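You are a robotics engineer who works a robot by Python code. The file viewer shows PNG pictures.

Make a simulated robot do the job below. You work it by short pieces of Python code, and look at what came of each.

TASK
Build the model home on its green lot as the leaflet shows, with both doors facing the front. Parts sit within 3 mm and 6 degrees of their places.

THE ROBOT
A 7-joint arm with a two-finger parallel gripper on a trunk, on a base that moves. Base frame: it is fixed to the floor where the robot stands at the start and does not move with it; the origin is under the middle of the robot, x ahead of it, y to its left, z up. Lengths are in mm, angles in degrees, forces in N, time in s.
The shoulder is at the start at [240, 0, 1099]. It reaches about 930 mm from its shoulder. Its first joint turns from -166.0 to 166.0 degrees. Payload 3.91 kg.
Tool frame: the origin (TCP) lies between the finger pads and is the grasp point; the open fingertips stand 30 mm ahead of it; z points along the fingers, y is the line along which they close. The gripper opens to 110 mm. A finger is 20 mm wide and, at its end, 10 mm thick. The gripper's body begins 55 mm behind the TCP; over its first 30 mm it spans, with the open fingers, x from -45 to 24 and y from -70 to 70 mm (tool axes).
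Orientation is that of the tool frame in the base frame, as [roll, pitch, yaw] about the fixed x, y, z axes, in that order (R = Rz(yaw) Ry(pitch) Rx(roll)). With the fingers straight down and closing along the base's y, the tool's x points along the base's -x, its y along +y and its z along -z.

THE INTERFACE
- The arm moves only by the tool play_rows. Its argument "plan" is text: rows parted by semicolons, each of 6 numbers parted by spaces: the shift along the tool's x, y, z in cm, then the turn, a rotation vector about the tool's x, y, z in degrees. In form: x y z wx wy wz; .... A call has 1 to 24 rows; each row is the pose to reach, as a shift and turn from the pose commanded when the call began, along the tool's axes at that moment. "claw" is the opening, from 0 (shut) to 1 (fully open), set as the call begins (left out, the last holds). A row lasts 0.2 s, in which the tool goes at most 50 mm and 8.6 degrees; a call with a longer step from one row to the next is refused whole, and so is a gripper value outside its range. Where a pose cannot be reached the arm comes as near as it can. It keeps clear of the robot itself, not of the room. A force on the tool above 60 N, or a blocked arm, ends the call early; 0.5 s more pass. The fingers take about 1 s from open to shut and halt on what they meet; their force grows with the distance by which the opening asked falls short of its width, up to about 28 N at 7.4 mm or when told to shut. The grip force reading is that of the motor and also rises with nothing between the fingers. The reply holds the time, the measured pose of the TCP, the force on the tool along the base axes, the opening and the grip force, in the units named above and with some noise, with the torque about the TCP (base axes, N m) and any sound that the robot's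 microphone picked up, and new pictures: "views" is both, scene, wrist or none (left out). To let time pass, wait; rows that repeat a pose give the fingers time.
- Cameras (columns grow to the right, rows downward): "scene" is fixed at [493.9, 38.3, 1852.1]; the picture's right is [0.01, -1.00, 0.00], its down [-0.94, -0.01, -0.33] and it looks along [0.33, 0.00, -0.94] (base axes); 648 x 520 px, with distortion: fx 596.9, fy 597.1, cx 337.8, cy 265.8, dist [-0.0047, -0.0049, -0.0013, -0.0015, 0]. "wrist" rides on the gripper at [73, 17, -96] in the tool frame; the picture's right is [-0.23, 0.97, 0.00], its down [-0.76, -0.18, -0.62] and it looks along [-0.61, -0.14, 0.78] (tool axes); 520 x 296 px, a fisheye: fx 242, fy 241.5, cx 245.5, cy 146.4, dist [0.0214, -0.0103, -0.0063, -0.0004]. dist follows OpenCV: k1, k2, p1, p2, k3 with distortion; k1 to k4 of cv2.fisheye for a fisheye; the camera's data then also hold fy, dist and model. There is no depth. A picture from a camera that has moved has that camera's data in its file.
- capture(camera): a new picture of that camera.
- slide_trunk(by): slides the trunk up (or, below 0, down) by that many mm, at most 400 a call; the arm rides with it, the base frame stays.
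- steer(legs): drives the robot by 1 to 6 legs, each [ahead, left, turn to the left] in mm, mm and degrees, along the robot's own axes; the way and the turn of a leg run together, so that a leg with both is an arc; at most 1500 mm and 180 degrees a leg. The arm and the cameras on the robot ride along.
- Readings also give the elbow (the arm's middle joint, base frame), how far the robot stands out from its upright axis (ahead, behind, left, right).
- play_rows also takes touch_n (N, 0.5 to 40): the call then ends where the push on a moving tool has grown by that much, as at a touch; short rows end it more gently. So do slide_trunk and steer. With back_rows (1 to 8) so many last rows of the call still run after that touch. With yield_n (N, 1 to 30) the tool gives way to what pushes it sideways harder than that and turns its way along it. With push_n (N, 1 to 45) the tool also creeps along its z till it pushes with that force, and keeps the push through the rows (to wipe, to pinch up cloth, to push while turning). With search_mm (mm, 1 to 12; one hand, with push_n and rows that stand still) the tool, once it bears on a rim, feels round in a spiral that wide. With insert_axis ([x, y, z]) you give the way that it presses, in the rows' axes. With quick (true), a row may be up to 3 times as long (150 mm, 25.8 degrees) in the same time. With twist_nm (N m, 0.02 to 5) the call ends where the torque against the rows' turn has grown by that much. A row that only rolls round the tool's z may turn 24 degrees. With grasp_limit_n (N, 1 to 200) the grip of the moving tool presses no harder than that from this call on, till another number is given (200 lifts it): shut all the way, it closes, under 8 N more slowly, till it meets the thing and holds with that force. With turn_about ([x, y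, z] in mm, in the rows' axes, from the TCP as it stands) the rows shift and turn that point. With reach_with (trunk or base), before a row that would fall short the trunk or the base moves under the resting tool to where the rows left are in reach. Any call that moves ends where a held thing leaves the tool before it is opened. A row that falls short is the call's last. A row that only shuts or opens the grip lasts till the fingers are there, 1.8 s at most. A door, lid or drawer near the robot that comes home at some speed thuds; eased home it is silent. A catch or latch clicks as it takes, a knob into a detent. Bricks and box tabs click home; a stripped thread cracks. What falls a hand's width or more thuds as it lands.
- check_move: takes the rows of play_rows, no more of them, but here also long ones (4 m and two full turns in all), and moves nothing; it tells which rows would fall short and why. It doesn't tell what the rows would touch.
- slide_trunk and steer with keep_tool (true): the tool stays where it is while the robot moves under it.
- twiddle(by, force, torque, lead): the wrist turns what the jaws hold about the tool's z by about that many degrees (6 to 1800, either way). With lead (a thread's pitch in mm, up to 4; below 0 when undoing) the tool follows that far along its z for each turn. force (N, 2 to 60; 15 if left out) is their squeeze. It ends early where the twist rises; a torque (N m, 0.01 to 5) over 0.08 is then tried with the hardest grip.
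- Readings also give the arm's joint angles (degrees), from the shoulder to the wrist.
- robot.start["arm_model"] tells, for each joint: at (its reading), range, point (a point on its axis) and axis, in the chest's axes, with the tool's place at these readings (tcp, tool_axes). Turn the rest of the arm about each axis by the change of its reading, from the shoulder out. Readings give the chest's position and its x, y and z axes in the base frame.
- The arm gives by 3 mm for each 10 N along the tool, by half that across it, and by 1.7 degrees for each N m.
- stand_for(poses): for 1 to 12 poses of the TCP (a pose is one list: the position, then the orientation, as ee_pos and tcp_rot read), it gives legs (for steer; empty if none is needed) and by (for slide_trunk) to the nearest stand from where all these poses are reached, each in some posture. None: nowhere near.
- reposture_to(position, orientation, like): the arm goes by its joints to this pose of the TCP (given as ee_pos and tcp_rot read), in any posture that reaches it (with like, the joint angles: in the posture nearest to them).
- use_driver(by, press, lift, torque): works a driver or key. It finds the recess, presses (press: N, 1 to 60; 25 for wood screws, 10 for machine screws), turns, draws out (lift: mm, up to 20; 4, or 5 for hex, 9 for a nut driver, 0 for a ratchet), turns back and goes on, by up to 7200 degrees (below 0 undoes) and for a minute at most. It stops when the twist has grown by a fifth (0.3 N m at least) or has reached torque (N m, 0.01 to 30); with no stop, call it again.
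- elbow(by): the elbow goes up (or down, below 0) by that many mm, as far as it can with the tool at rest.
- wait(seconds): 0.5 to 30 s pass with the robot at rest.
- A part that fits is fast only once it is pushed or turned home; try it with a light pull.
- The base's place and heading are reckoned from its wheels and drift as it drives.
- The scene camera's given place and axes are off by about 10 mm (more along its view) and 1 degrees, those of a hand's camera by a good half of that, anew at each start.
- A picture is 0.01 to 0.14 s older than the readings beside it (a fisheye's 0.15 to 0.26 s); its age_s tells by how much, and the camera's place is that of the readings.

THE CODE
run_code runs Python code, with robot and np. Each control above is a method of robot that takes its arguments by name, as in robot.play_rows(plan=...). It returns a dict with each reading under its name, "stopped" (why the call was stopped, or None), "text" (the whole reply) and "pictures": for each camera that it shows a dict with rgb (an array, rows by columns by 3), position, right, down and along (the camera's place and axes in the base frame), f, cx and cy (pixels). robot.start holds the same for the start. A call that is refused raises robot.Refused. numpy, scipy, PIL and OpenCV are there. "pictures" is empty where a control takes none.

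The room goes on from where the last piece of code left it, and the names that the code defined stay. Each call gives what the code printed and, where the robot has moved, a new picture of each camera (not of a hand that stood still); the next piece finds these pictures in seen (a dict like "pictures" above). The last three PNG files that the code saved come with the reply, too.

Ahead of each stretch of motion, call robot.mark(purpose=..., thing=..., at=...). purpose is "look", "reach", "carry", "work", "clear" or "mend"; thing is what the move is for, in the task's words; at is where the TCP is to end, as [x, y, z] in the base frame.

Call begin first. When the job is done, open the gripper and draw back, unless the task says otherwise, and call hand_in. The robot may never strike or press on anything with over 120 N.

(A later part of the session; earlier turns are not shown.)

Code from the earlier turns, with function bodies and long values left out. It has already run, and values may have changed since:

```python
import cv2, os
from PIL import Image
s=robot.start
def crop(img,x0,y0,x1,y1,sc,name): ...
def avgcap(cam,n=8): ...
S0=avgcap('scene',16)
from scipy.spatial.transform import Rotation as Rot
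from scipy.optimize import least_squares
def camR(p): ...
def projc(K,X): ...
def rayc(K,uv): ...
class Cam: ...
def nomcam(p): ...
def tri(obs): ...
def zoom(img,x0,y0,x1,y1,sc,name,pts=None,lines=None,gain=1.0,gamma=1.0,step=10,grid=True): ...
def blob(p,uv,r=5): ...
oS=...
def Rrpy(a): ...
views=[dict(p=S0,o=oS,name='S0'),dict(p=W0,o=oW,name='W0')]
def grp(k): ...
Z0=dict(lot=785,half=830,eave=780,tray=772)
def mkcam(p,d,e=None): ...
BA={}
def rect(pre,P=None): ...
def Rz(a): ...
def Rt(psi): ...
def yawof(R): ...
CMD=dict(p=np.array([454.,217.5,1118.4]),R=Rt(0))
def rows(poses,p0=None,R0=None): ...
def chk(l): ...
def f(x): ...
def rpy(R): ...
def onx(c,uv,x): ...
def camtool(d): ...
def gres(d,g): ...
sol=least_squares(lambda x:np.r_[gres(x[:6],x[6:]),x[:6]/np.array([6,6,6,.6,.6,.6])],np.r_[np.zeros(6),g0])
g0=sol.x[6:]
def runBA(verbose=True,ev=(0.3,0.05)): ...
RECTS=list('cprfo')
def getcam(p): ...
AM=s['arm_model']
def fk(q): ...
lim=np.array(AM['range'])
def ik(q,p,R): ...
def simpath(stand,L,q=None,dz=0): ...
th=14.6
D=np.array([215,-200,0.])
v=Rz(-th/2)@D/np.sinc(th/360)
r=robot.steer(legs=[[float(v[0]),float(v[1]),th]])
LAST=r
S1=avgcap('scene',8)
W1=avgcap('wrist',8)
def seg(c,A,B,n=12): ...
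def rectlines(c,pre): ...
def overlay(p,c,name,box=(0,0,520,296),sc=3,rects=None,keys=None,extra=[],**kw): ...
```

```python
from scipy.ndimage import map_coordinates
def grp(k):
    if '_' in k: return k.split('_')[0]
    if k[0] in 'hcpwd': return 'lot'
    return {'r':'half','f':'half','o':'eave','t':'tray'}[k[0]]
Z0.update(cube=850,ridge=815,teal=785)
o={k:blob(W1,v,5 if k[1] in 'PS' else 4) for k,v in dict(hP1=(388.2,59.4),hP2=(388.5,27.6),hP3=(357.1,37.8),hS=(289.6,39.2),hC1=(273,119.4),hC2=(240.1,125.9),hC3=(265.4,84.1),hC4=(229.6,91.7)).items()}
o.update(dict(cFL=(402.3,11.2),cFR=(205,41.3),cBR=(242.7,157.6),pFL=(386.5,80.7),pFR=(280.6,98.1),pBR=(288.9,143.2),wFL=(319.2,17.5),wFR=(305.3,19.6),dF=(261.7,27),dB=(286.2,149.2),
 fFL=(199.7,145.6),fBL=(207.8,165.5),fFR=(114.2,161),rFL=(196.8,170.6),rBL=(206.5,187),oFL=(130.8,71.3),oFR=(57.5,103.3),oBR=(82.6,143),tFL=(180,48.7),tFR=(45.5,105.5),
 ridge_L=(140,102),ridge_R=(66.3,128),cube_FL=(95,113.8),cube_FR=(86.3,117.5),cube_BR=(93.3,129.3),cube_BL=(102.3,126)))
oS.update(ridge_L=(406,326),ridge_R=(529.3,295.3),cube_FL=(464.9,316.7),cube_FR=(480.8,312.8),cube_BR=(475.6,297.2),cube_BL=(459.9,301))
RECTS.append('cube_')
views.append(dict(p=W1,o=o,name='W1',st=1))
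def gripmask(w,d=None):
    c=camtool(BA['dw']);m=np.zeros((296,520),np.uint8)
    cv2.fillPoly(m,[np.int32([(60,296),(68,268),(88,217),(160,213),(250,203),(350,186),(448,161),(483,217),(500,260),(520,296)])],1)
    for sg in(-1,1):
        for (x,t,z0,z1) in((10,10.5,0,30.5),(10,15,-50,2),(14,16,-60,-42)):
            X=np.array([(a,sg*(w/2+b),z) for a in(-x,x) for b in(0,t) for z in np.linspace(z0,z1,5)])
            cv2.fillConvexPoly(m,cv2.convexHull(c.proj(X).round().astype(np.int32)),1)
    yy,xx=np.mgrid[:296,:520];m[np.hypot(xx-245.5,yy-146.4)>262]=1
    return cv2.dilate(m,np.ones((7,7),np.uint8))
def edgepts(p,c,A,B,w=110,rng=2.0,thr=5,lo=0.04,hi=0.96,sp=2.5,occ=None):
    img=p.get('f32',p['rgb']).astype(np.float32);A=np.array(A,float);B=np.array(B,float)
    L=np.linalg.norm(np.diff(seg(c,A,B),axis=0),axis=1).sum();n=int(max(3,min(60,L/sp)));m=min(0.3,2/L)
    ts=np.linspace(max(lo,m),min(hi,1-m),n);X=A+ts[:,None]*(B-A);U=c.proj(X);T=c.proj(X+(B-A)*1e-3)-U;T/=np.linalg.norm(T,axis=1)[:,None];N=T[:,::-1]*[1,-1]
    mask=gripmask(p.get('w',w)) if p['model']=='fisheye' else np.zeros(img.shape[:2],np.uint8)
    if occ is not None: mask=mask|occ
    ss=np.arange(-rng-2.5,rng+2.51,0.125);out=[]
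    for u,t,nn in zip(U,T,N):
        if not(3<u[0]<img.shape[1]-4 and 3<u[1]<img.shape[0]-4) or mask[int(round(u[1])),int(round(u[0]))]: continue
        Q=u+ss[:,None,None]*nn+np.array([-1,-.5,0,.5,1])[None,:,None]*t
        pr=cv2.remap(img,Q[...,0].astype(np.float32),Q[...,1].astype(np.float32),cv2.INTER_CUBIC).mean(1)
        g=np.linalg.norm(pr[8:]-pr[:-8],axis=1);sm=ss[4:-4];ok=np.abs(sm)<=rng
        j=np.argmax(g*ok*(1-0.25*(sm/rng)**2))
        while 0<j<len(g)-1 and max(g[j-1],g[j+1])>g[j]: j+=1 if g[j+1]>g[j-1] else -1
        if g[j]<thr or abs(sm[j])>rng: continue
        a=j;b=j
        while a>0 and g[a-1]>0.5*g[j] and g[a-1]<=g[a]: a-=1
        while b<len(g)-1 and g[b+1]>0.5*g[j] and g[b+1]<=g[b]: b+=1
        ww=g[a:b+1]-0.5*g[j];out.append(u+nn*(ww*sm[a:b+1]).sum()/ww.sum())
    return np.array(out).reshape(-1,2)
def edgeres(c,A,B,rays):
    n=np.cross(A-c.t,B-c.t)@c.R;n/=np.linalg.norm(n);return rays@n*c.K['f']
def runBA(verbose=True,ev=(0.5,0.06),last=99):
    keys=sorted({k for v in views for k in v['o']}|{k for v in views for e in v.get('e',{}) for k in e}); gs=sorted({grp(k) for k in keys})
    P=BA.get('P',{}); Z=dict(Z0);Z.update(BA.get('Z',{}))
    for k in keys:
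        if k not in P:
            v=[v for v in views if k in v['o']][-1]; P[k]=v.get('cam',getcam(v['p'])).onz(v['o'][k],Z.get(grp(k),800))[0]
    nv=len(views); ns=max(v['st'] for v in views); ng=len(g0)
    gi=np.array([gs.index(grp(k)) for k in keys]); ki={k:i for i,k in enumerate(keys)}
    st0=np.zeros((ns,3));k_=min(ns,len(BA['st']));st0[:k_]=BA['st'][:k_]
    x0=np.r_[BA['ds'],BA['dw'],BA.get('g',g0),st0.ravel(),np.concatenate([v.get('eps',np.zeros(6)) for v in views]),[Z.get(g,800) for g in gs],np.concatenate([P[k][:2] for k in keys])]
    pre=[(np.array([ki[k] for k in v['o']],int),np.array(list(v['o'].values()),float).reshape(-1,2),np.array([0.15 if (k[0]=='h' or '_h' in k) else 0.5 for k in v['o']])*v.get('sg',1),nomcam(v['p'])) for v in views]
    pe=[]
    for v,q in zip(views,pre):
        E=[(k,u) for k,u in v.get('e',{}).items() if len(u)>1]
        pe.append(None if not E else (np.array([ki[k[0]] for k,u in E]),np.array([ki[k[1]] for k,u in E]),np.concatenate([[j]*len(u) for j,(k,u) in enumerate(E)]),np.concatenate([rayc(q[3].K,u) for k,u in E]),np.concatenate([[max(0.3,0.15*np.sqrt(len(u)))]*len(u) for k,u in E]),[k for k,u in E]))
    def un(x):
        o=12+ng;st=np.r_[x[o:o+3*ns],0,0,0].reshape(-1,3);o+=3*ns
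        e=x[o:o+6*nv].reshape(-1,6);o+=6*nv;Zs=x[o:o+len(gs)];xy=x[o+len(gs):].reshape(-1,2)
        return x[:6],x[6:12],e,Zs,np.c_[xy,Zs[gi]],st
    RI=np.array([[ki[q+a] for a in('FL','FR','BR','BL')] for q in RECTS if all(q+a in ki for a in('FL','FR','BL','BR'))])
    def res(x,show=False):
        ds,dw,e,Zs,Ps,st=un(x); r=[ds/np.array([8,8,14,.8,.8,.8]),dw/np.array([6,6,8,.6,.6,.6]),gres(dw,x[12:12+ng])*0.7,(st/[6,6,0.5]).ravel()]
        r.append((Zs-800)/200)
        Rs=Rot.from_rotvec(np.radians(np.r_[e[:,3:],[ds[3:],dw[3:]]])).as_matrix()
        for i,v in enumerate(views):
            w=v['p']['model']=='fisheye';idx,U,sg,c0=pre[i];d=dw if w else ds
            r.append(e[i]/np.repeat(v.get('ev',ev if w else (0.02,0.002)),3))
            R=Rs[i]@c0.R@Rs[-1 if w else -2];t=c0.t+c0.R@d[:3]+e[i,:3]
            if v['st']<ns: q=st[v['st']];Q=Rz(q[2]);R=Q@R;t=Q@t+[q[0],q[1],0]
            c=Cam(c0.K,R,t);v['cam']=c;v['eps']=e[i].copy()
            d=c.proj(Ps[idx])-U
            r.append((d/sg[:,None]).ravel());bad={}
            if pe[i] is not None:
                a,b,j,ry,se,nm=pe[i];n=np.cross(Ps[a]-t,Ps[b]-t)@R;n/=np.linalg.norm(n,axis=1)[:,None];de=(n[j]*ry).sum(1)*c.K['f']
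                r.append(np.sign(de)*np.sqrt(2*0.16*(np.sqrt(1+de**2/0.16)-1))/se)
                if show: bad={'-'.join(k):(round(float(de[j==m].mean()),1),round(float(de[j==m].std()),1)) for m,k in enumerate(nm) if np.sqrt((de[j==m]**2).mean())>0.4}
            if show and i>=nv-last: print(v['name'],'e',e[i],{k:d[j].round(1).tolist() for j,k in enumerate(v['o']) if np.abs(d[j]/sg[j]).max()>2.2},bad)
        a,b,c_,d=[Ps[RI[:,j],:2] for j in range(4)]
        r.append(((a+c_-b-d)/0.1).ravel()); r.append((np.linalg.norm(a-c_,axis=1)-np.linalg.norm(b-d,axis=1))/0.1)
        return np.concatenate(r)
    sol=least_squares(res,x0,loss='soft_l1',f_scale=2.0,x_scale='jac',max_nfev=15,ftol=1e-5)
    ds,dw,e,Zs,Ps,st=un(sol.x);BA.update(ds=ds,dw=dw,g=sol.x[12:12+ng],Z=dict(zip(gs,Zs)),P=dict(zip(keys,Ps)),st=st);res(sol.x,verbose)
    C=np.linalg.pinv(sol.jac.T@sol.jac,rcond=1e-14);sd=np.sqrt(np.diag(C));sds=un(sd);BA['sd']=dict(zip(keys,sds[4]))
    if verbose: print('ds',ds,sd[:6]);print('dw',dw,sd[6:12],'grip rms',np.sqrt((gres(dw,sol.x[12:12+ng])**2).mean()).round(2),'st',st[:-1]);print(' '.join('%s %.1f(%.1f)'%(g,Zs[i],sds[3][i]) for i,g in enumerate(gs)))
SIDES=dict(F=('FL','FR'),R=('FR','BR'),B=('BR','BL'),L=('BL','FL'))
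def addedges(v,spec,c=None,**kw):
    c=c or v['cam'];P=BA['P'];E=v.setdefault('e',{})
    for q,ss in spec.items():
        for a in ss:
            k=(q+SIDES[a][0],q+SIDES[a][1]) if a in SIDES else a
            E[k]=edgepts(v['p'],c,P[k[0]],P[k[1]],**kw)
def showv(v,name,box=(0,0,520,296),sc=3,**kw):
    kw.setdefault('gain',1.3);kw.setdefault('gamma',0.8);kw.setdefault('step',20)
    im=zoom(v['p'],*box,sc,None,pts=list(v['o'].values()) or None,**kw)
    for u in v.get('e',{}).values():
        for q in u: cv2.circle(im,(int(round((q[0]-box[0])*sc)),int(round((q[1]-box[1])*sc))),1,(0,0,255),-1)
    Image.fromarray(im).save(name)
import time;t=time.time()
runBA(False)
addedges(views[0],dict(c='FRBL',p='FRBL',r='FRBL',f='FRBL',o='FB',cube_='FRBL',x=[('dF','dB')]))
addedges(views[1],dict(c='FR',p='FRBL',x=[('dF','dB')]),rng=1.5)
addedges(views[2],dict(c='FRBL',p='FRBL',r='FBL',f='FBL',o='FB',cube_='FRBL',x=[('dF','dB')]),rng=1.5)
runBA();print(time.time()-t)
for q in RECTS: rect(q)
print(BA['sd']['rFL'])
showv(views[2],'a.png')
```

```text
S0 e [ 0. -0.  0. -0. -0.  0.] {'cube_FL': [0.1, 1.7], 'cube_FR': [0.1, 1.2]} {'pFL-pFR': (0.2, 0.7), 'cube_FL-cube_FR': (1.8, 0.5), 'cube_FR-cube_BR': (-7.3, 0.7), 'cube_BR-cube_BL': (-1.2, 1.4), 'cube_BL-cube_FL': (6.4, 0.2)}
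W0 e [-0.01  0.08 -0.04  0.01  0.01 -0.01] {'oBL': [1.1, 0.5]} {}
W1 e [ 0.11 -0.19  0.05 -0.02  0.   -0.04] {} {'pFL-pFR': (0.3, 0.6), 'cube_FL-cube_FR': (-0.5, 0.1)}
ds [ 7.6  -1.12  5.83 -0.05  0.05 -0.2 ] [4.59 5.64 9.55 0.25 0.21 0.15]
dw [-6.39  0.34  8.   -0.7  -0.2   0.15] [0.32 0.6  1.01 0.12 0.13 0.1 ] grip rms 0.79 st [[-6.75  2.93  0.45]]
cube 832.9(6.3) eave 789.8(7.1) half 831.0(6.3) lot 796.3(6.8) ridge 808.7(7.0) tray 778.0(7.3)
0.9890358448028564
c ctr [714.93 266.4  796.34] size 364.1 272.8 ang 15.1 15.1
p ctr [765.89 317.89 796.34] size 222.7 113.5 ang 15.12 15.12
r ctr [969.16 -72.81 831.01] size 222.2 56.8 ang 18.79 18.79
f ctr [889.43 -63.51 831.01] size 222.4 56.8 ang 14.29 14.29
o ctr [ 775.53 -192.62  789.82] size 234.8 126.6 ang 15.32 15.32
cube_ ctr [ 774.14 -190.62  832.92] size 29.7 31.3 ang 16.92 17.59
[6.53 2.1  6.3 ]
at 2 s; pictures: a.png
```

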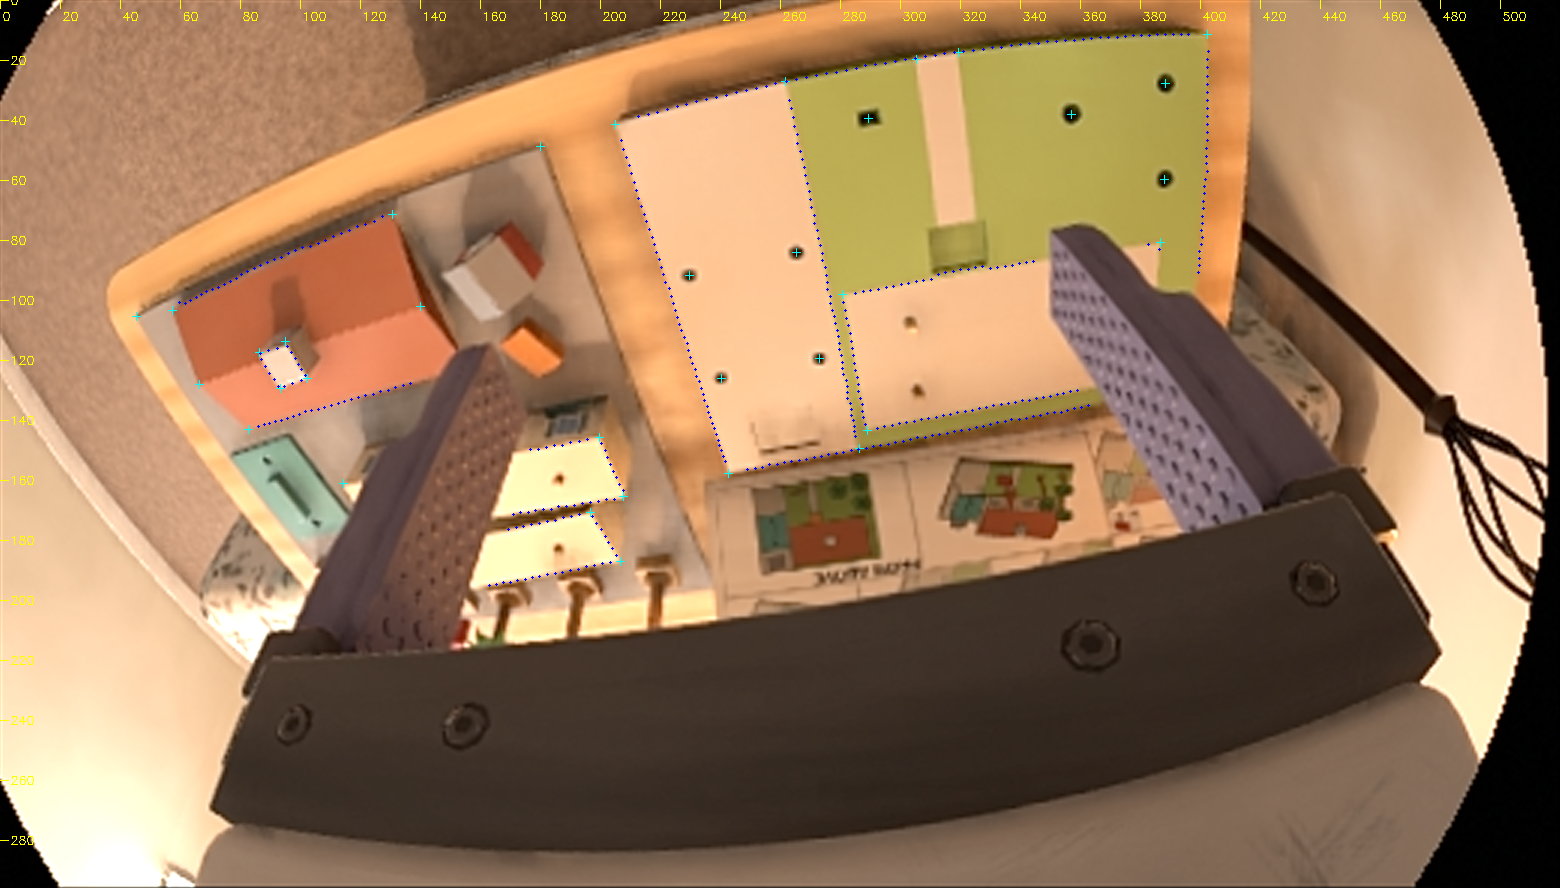

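```python
addedges(views[0],dict(c='FRBL',p='FRBL',r='FRBL',f='FRBL',o='FB',cube_='FRBL',x=[('dF','dB')]))
runBA(False);addedges(views[0],dict(cube_='FRBL'));addedges(views[2],dict(cube_='FRBL'),rng=1.5);runBA()
from scipy.spatial.transform import Slerp
from scipy.ndimage import gaussian_filter1d
def toolfromcam(c):
    ct=camtool(BA['dw']);R=c.R@ct.R.T;return c.t-R@ct.t,R
def path(wps,vmax=46,wmax=8.4,blend=25,ease=2,nmax=24):
    """wps: list of (x,y,z,psi) or (pos,R); rounded corners, eased ends"""
    P=[CMD['p']];Rs=[CMD['R']]
    for w in wps:
        if len(w)==4: P.append(np.array(w[:3],float));Rs.append(Rt(w[3]))
        else: P.append(np.array(w[0],float));Rs.append(w[1])
    P=np.array(P);RR=Rot.from_matrix(np.array(Rs))
    d=np.maximum(np.maximum(np.linalg.norm(np.diff(P,axis=0),axis=1),np.degrees((RR[:-1].inv()*RR[1:]).magnitude())*vmax/wmax),1e-3)
    S=np.r_[0,np.cumsum(d)];ss=np.linspace(0,S[-1],600)
    X=np.stack([np.interp(ss,S,P[:,i]) for i in range(3)],1);Q=Slerp(S,RR)(ss).as_quat()
    for i in range(1,len(Q)):
        if Q[i]@Q[i-1]<0: Q[i]*=-1
    Y=np.c_[X,Q]
    for i in range(1,len(S)-1):
        b=min(blend,d[i-1]/2,d[i]/2);m=np.where(np.abs(ss-S[i])<=b)[0]
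        if len(m)>2:
            t=np.linspace(0,1,len(m))[:,None];Y[m]=(1-t)**2*Y[m[0]]+2*t*(1-t)*Y[m[len(m)//2]]+t**2*Y[m[-1]]
    X=Y[:,:3];Q=Rot.from_quat(Y[:,3:])
    c=np.r_[0,np.cumsum(np.maximum(np.linalg.norm(np.diff(X,axis=0),axis=1)/vmax,np.degrees((Q[:-1].inv()*Q[1:]).magnitude())/wmax)+1e-9)]
    for n in range(2,200):
        wgt=np.minimum(1,np.minimum(np.arange(1,n+1),np.arange(n,0,-1))/(ease+1))
        if wgt.sum()>=c[-1]: break
    cc=np.minimum(np.cumsum(wgt)/wgt.sum()*c[-1],c[-1])
    return list(zip(np.stack([np.interp(cc,c,X[:,i]) for i in range(3)],1),Slerp(c,Q)(cc).as_matrix()))
LOG=[]
def brief(r): 
    print('t',r.get('t'),'ee',r.get('ee_pos'),r.get('tcp_rot'),'F',r.get('ft_force'),'T',r.get('wrist_torque'),'w',r.get('gripper_width'),r.get('finger_force'),'q',r.get('joint angles'),'elb',r.get('elbow'),'stopped',r['stopped'])
    for k in r:
        if k not in s and k!='pictures': print('   ',k,r[k])
def play(poses,**kw):
    global LAST
    r=robot.play_rows(plan=rows(poses),**kw);LAST=r;LOG.append((poses[-1],r));brief(r)
    if r['stopped'] or any(k in kw for k in('push_n','yield_n','search_mm')): CMD.update(p=np.array(r['ee_pos']),R=Rrpy(r['tcp_rot']))
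    else: CMD.update(p=np.array(poses[-1][0],float),R=poses[-1][1])
    return r
def go(wps,check=True,pk={},**kw):
    ps=path(wps,**pk)
    for i in range(0,len(ps),24):
        part=ps[i:i+24]
        if check:
            t=robot.check_move(plan=rows(part))['text']
            if 'fall short: row' in t: print('CHECK',t);raise RuntimeError(t)
        r=play(part,**kw)
        if r['stopped']: break
    return r
def look(n=6):
    p=avgcap('wrist',n);p['w']=LAST['gripper_width'];p['cmd']=(CMD['p'].copy(),CMD['R'].copy());p['ee']=(np.array(LAST['ee_pos']),Rrpy(LAST['tcp_rot']))
    t,R=toolfromcam(getcam(p));print('cmd',CMD['p'],round(yawof(CMD['R']),2),'ee',LAST['ee_pos'],'cam->tool',t,round(yawof(R),2),'z',R[:,2].round(4).tolist());return p
def pose(pre):
    a,b,c,d=[BA['P'][pre+q] for q in('FL','FR','BR','BL')];u=(b-a+c-d)/2;v=(d-a+c-b)/2;w=np.array([-u[1],u[0]])*np.linalg.norm(u)+v[:2]*np.linalg.norm(v)
    return (a+b+c+d)/4,np.degrees(np.arctan2(w[1],w[0]))
t,R=toolfromcam(views[2]['cam']);CMD.update(p=(t+LAST['ee_pos'])/2,R=Rt(14.93))
c,a=pose('r');print(c,a)
tgt=(c[0],c[1],965,a+90)
robot.mark(purpose='reach',thing='rear half of the model home',at=[float(c[0]),float(c[1]),840.])
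go([tgt],claw=0.582)
W2=look()
overlay(W2,getcam(W2),'a.png')
```

```text
S0 e [-0. -0. -0.  0.  0.  0.] {} {'pFL-pFR': (0.2, 0.7)}
W0 e [-0.03  0.04  0.11 -0.01  0.    0.  ] {} {}
W1 e [ 0.04 -0.01 -0.09  0.    0.01 -0.  ] {} {'pFL-pFR': (0.3, 0.6)}
ds [ 8.85  2.29 14.61 -0.06 -0.28 -0.38] [ 4.67  5.72 10.01  0.24  0.21  0.14]
dw [-6.96  0.56  7.86 -0.66  0.06  0.02] [0.28 0.6  1.   0.12 0.12 0.09] grip rms 0.65 st [[-5.63  1.12  0.46]]
cube 835.3(6.6) eave 796.0(7.4) half 836.1(6.6) lot 802.1(7.1) ridge 813.8(7.3) tray 783.7(7.7)
[963.09 -67.15 836.1 ] 18.993205103210855
t 5.8 ee [963.0, -66.9, 965.9] [179.8, 0.0, -70.9] F [-0.2, 0.7, 0.0] T [-0.04, 0.02, 0.02] w 63.8 0.1 q [-41.4, 106.0, 93.7, 96.9, -105.6, -84.8, -148.4] elb [663.9, 135.9, 1196.0] stopped None
    joints allow a turn about the tool's z of [320.0, -30.0]
cmd [963.09 -67.15 965.  ] 108.99 ee [963.0, -66.9, 965.9] cam->tool [963.65 -67.87 965.23] 109.12 z [-0.0042, -0.0001, -1.0]
at 6 s; pictures: scene, wrist, a.png
```

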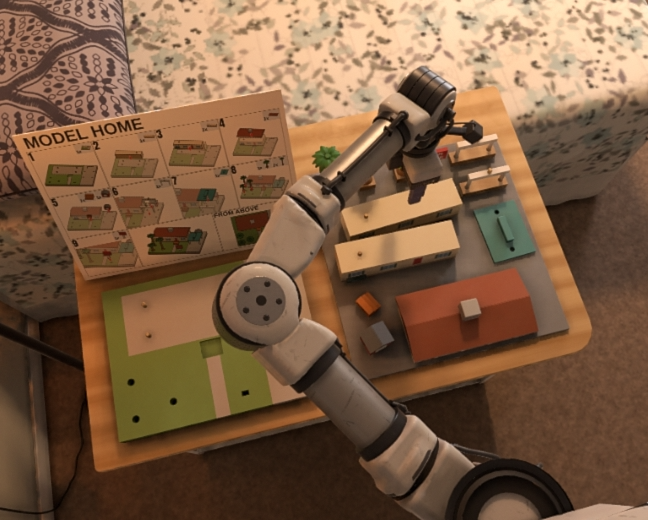

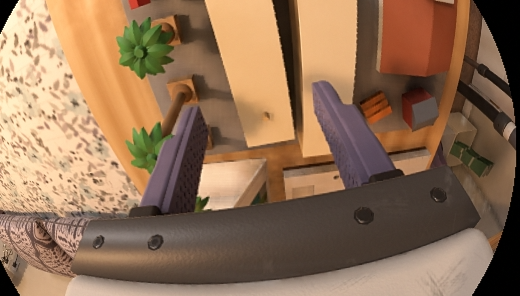

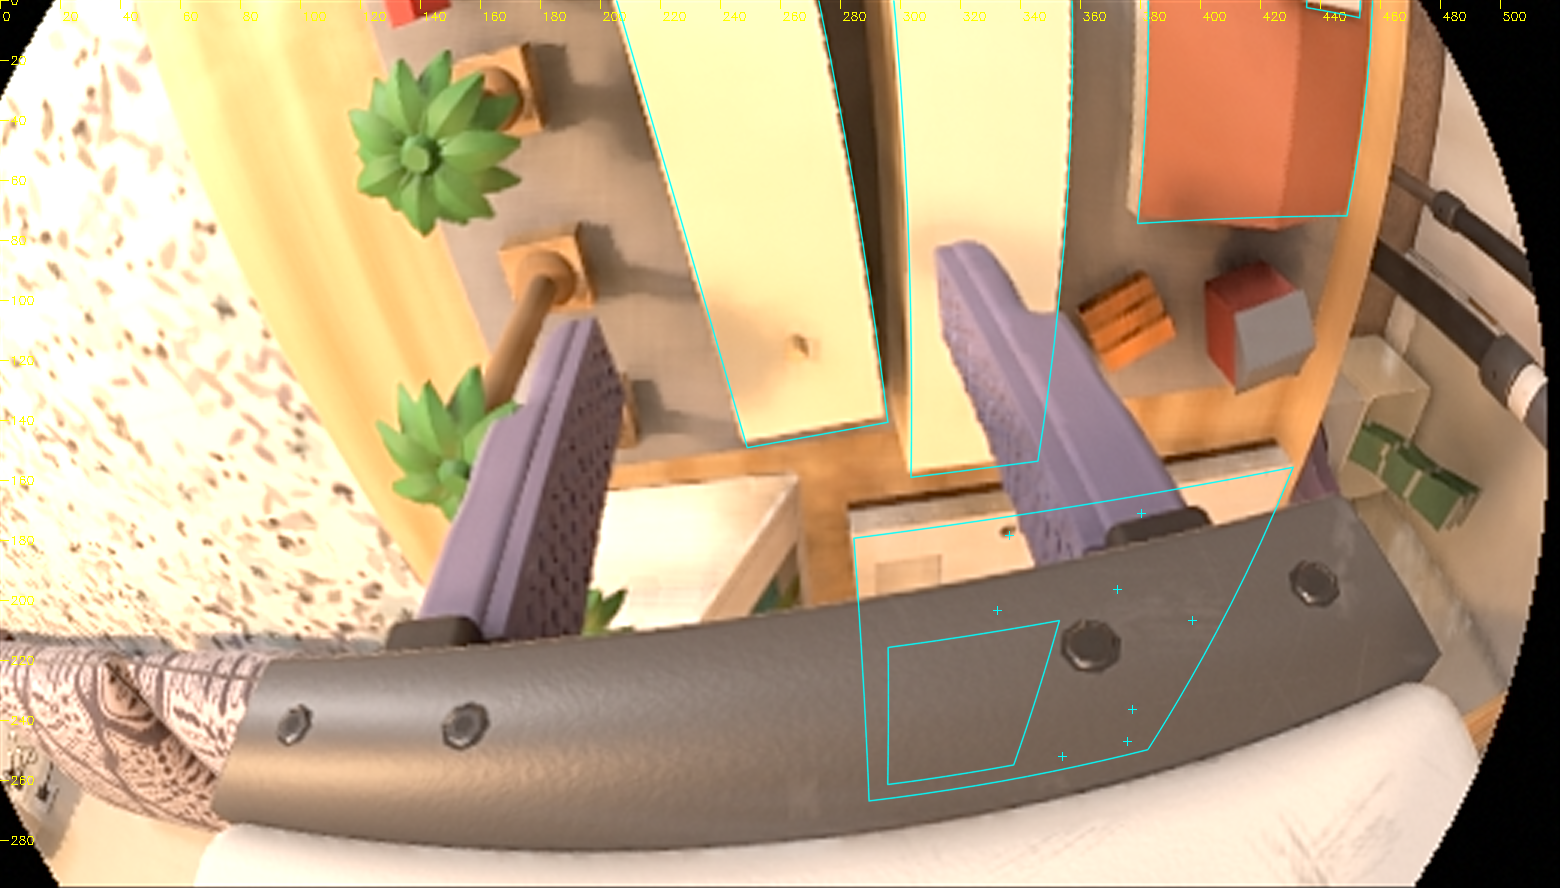

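```python
v=dict(p=W2,o=dict(hC2=blob(W2,(335.8,177.2),4)),name='W2',st=1,sg=2);views.append(v)
addedges(v,dict(r='FBL',f='FBL',o='FB',c='RB'),c=getcam(W2),rng=1.8)
runBA(last=2)
for q in RECTS: rect(q)
print(BA['sd']['rFL'])
showv(v,'a.png',box=(190,0,470,210),sc=5,gain=1,gamma=1)
zoom(W2,345,60,455,145,12,'b.png',gain=1.3)
zoom(W2,105,0,220,180,7,'c.png',gain=1.1)
```

```text
W1 e [-0.05 -0.16 -0.01 -0.01  0.01 -0.01] {} {'pFL-pFR': (0.3, 0.6)}
W2 e [ 0.09  0.15  0.02  0.02  0.02 -0.01] {} {}
ds [ 9.27  3.19 12.04  0.05 -0.23 -0.31] [2.91 3.56 1.99 0.18 0.16 0.12]
dw [-6.81  0.39  7.92 -0.73 -0.01  0.07] [0.21 0.56 0.99 0.08 0.08 0.08] grip rms 0.66 st [[-6.05  1.63  0.46]]
cube 834.3(1.4) eave 795.3(1.3) half 835.0(1.2) lot 800.6(1.3) ridge 812.7(2.4) tray 782.3(2.1)
c ctr [712.42 266.18 800.64] size 360.7 270.2 ang 15.27 15.27
p ctr [762.82 317.36 800.64] size 220.7 112.5 ang 15.28 15.28
r ctr [964.91 -68.86 835.01] size 219.7 56.3 ang 18.93 18.93
f ctr [885.79 -59.97 835.01] size 219.9 56.4 ang 14.33 14.33
o ctr [ 773.11 -187.26  795.27] size 231.5 124.7 ang 15.49 15.49
cube_ ctr [ 774.55 -187.57  834.28] size 29.3 29.4 ang 15.35 15.34
[0.57 0.76 1.23]
at 6 s; pictures: a.png, b.png, c.png
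```

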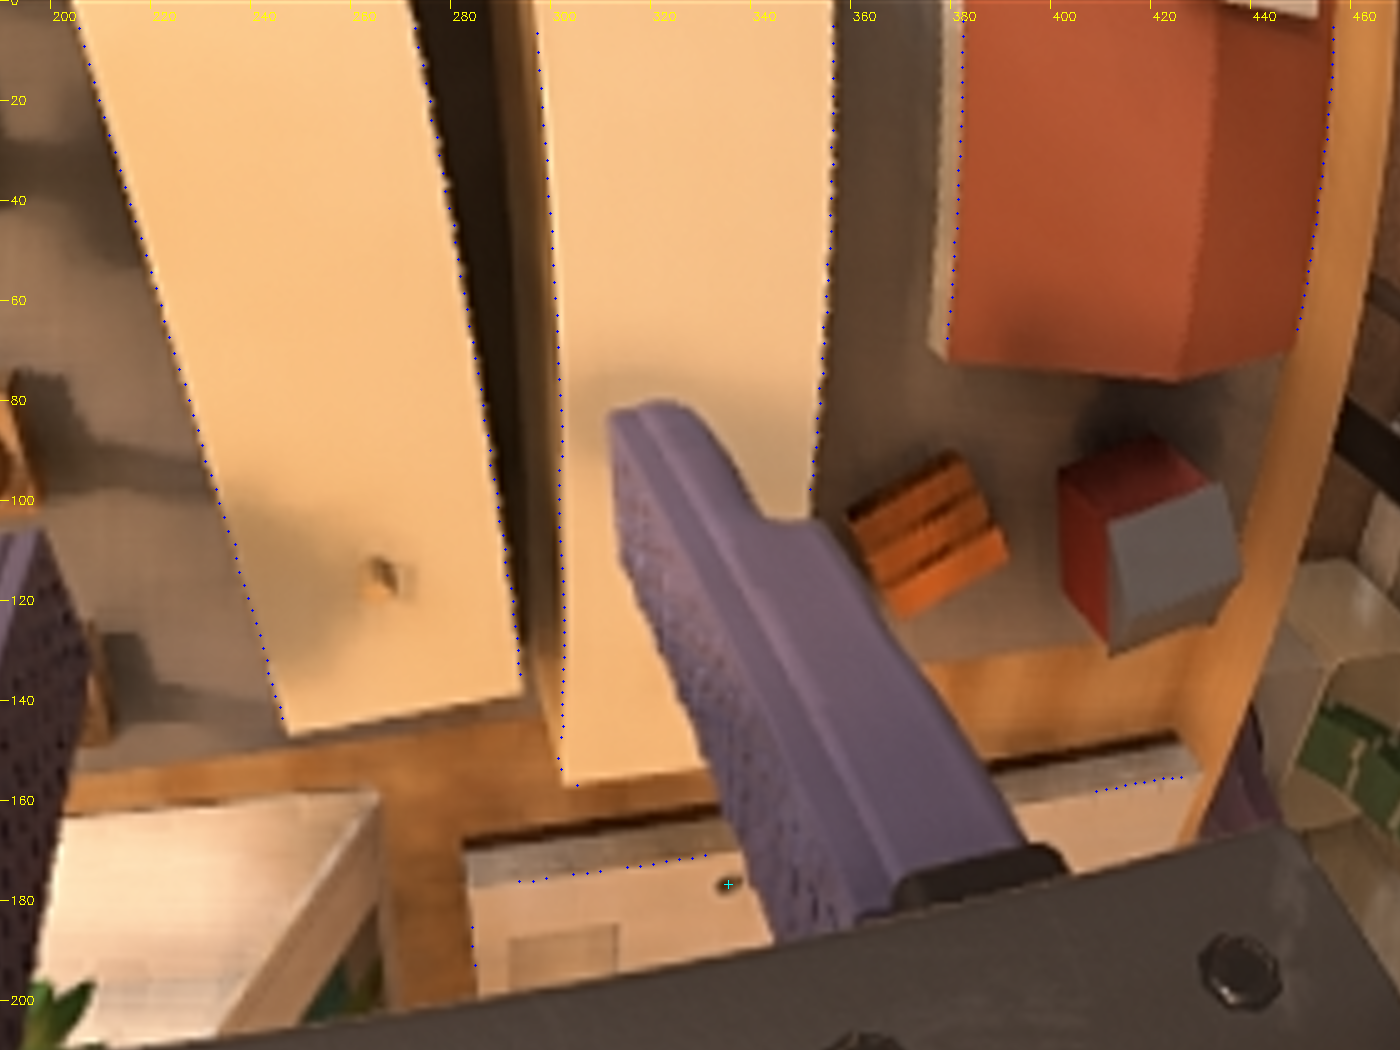

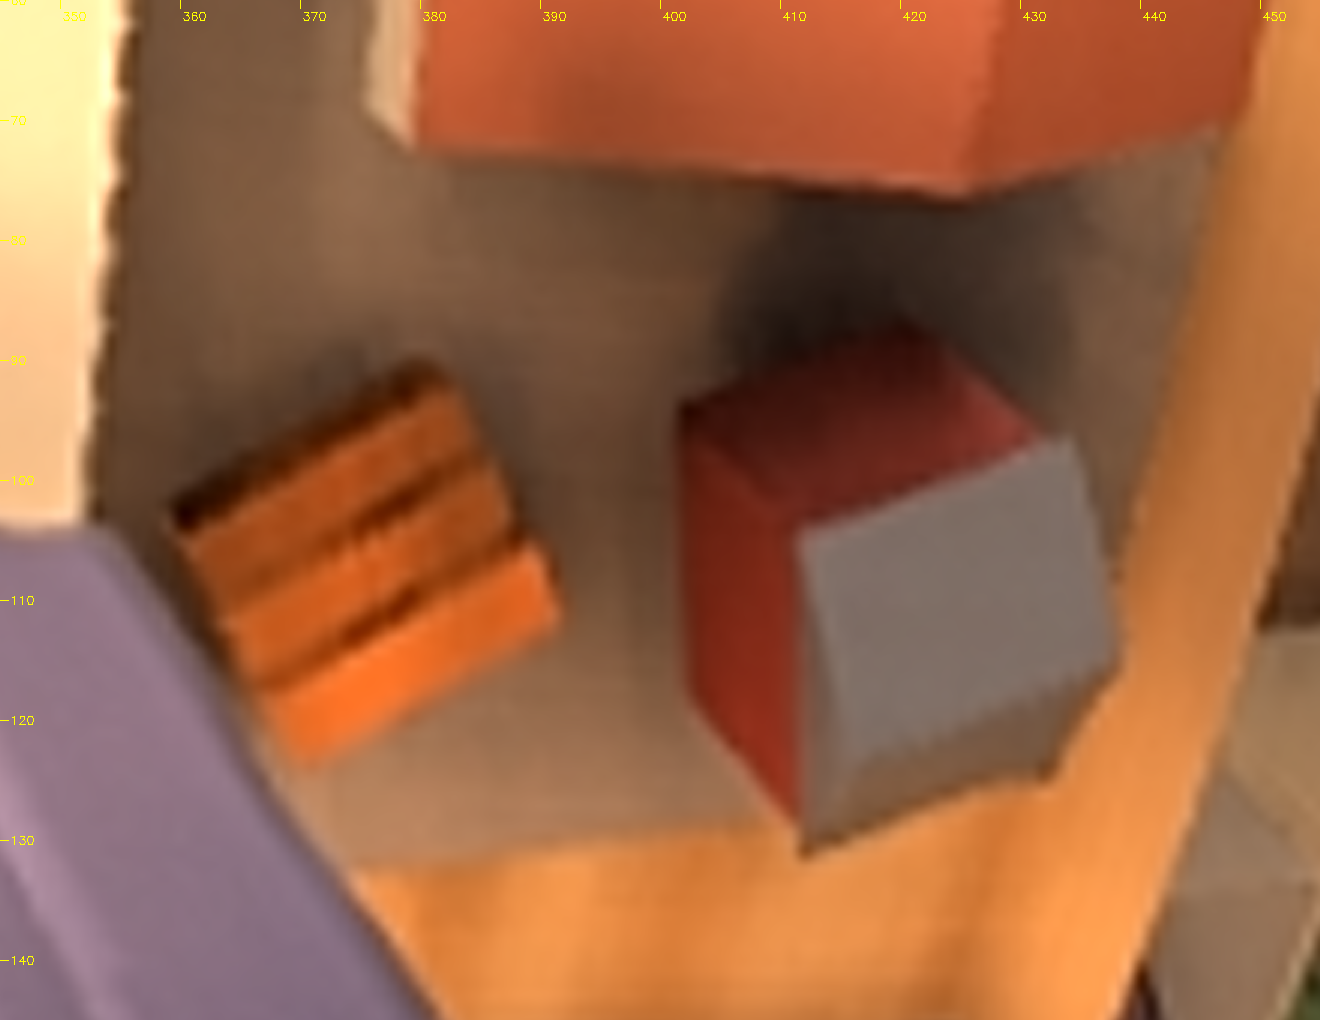

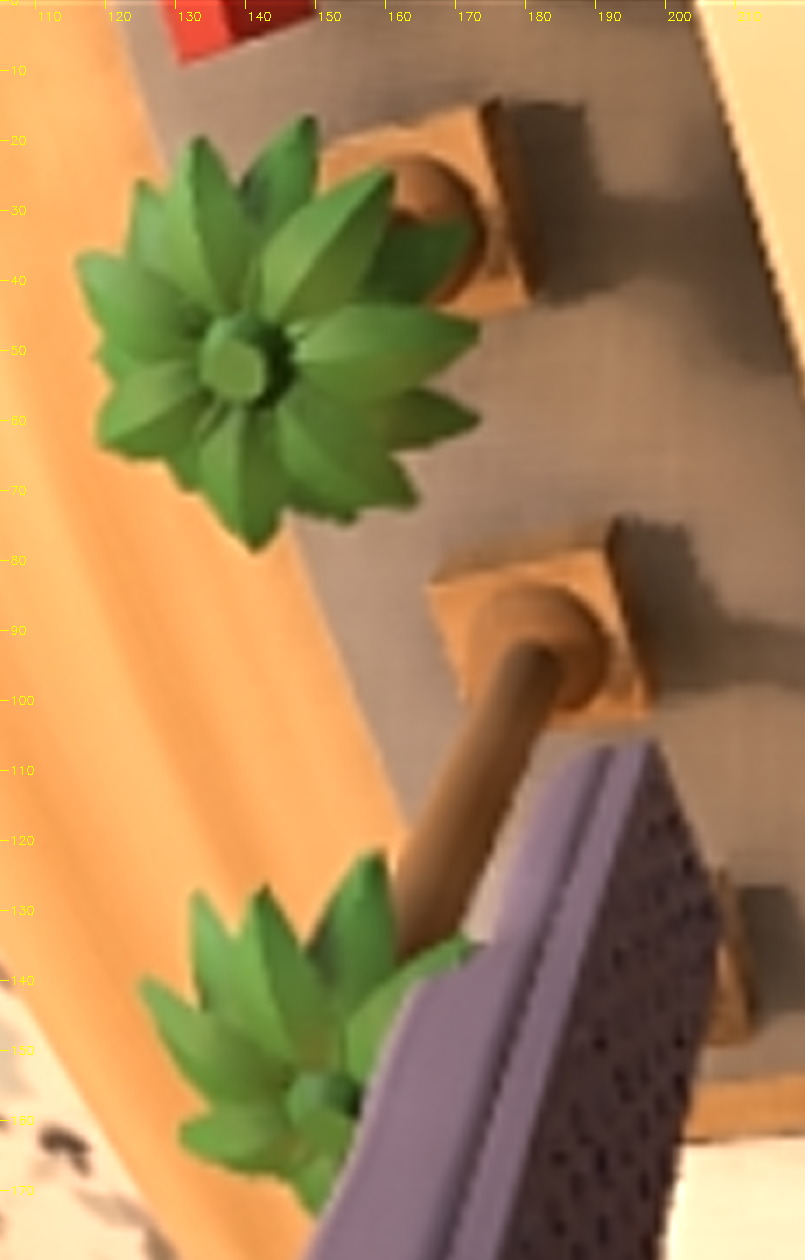

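```python
def sync(v,rot=True):
    t,R=toolfromcam(v['cam']);print('vision tool',t,round(yawof(R),2),R[:,2].round(4).tolist(),'cmd',CMD['p'],round(yawof(CMD['R']),2));CMD.update(p=t)
    if rot: CMD['R']=Rz(yawof(R)-yawof(CMD['R']))@CMD['R']
sync(v)
c,a=pose('r')
go([(c[0],c[1],874,a+90)])
W3=look()
v=dict(p=W3,o={},name='W3',st=1,sg=2);views.append(v)
addedges(v,dict(r='FBL',f='FBL',o='FB'),c=getcam(W3),rng=2.5)
runBA(last=2)
for q in 'crf': rect(q)
sync(v)
showv(v,'a.png',gain=1,gamma=1)
```

```text
vision tool [963.72 -67.68 965.28] 109.11 [-0.0045, 0.0003, -1.0] cmd [963.09 -67.15 965.  ] 108.99
t 7.0 ee [965.3, -69.5, 873.3] [179.8, 0.0, -71.0] F [0.4, -0.4, 0.3] T [0.0, 0.01, 0.0] w 63.8 0.1 q [-39.9, 99.0, 101.2, 97.6, -97.7, -78.0, -150.0] elb [677.9, 137.2, 1149.5] stopped None
    joints allow a turn about the tool's z of [320.0, -20.0]
cmd [964.91 -68.86 874.  ] 108.93 ee [965.3, -69.5, 873.3] cam->tool [964.42 -69.48 873.67] 108.99 z [-0.0032, 0.0006, -1.0]
W2 e [-0.25  0.18  0.61  0.04  0.01  0.  ] {} {}
W3 e [ 0.3   0.09 -0.65 -0.01  0.05 -0.02] {} {'rBR-rBL': (0.4, 1.0)}
ds [ 8.28  5.2  13.46  0.14 -0.21 -0.3 ] [2.84 3.54 1.89 0.18 0.15 0.12]
dw [-6.86  0.17  8.19 -0.81  0.03  0.12] [0.21 0.56 0.97 0.08 0.08 0.08] grip rms 0.64 st [[-5.49  1.17  0.46]]
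cube 835.1(1.3) eave 796.4(1.2) half 836.3(1.1) lot 802.0(1.2) ridge 813.5(2.4) tray 783.3(2.0)
c ctr [712.51 265.79 801.97] size 359.6 269.6 ang 15.26 15.26
r ctr [964.33 -68.36 836.25] size 219.2 56.7 ang 19.02 19.02
f ctr [885.43 -59.44 836.25] size 219.4 56.0 ang 14.33 14.33
vision tool [964.66 -69.4  873.02] 108.97 [-0.0041, 0.0004, -1.0] cmd [964.91 -68.86 874.  ] 108.93
at 7 s; pictures: scene, wrist, a.png
```

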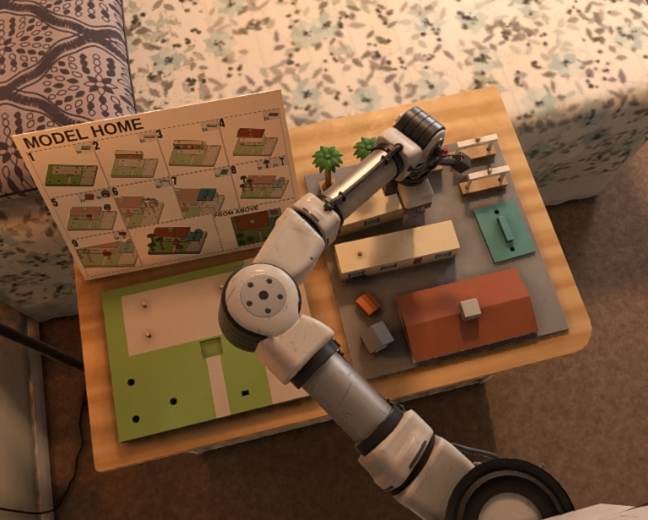

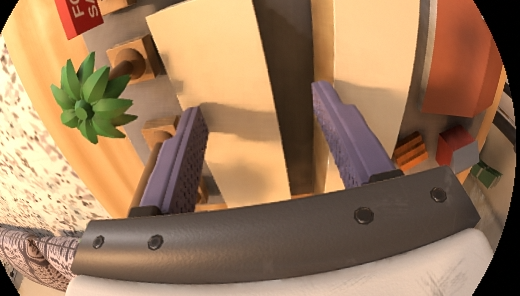

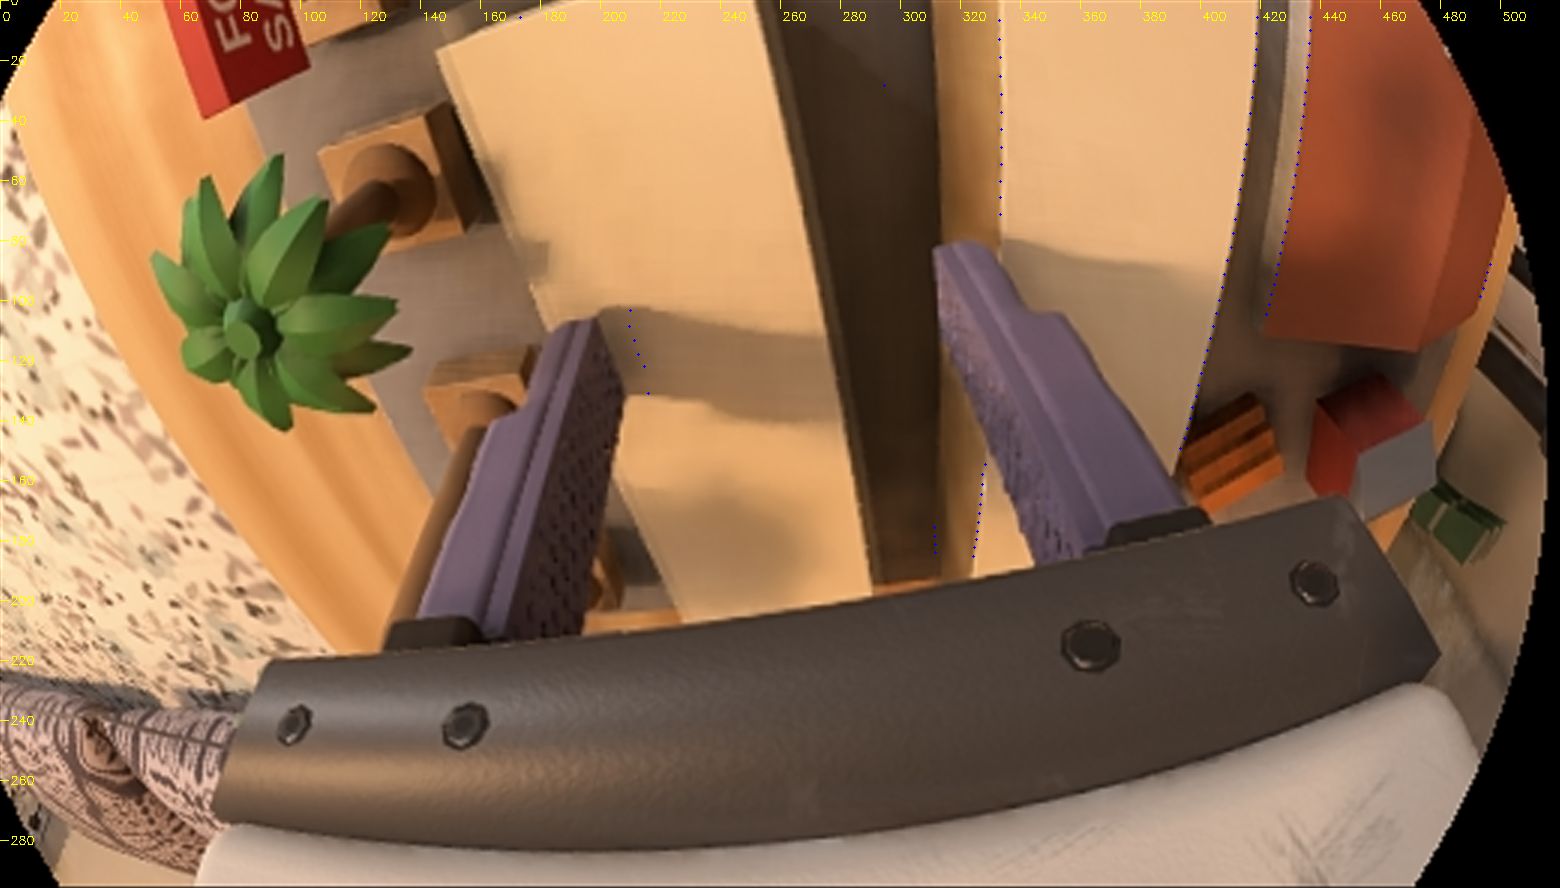

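```python
S2=avgcap('scene',8)
a=zoom(S0,290,110,520,290,4,None,gain=1.1);b=zoom(S2,290,110,520,290,4,None,gain=1.1)
Image.fromarray(np.hstack([a,b])).save('a.png')
zoom(S2,330,150,480,260,10,'b.png',gain=1.1)
overlay(W3,v['cam'],'c.png',gain=1.1)
print(LAST['text'])
```

```text
t: 7.0
ee_pos: [965.3, -69.5, 873.3]
tcp_rot: [179.8, 0.0, -71.0]
ft_force: [0.4, -0.4, 0.3]
wrist_torque: [0.0, 0.01, 0.0]
gripper_width: 63.8
finger_force: 0.1
joint angles: [-39.9, 99.0, 101.2, 97.6, -97.7, -78.0, -150.0]
elbow: [677.9, 137.2, 1149.5]
joints allow a turn about the tool's z of: [320.0, -20.0]
trunk travel left (down, up): [-614.0, 68.0]
robot x, y, heading: [210.3, -193.6, 15.0]
stands out: [819.0, 340.0, 340.0, 340.0]
chest position: [346.8, -160.8, 1100.6]
chest axes: [[0.9662, 0.2578, -0.0001], [-0.2578, 0.9662, 0.0], [0.0001, 0.0, 1.0]]
at 7 s; pictures: a.png, b.png, c.png
```

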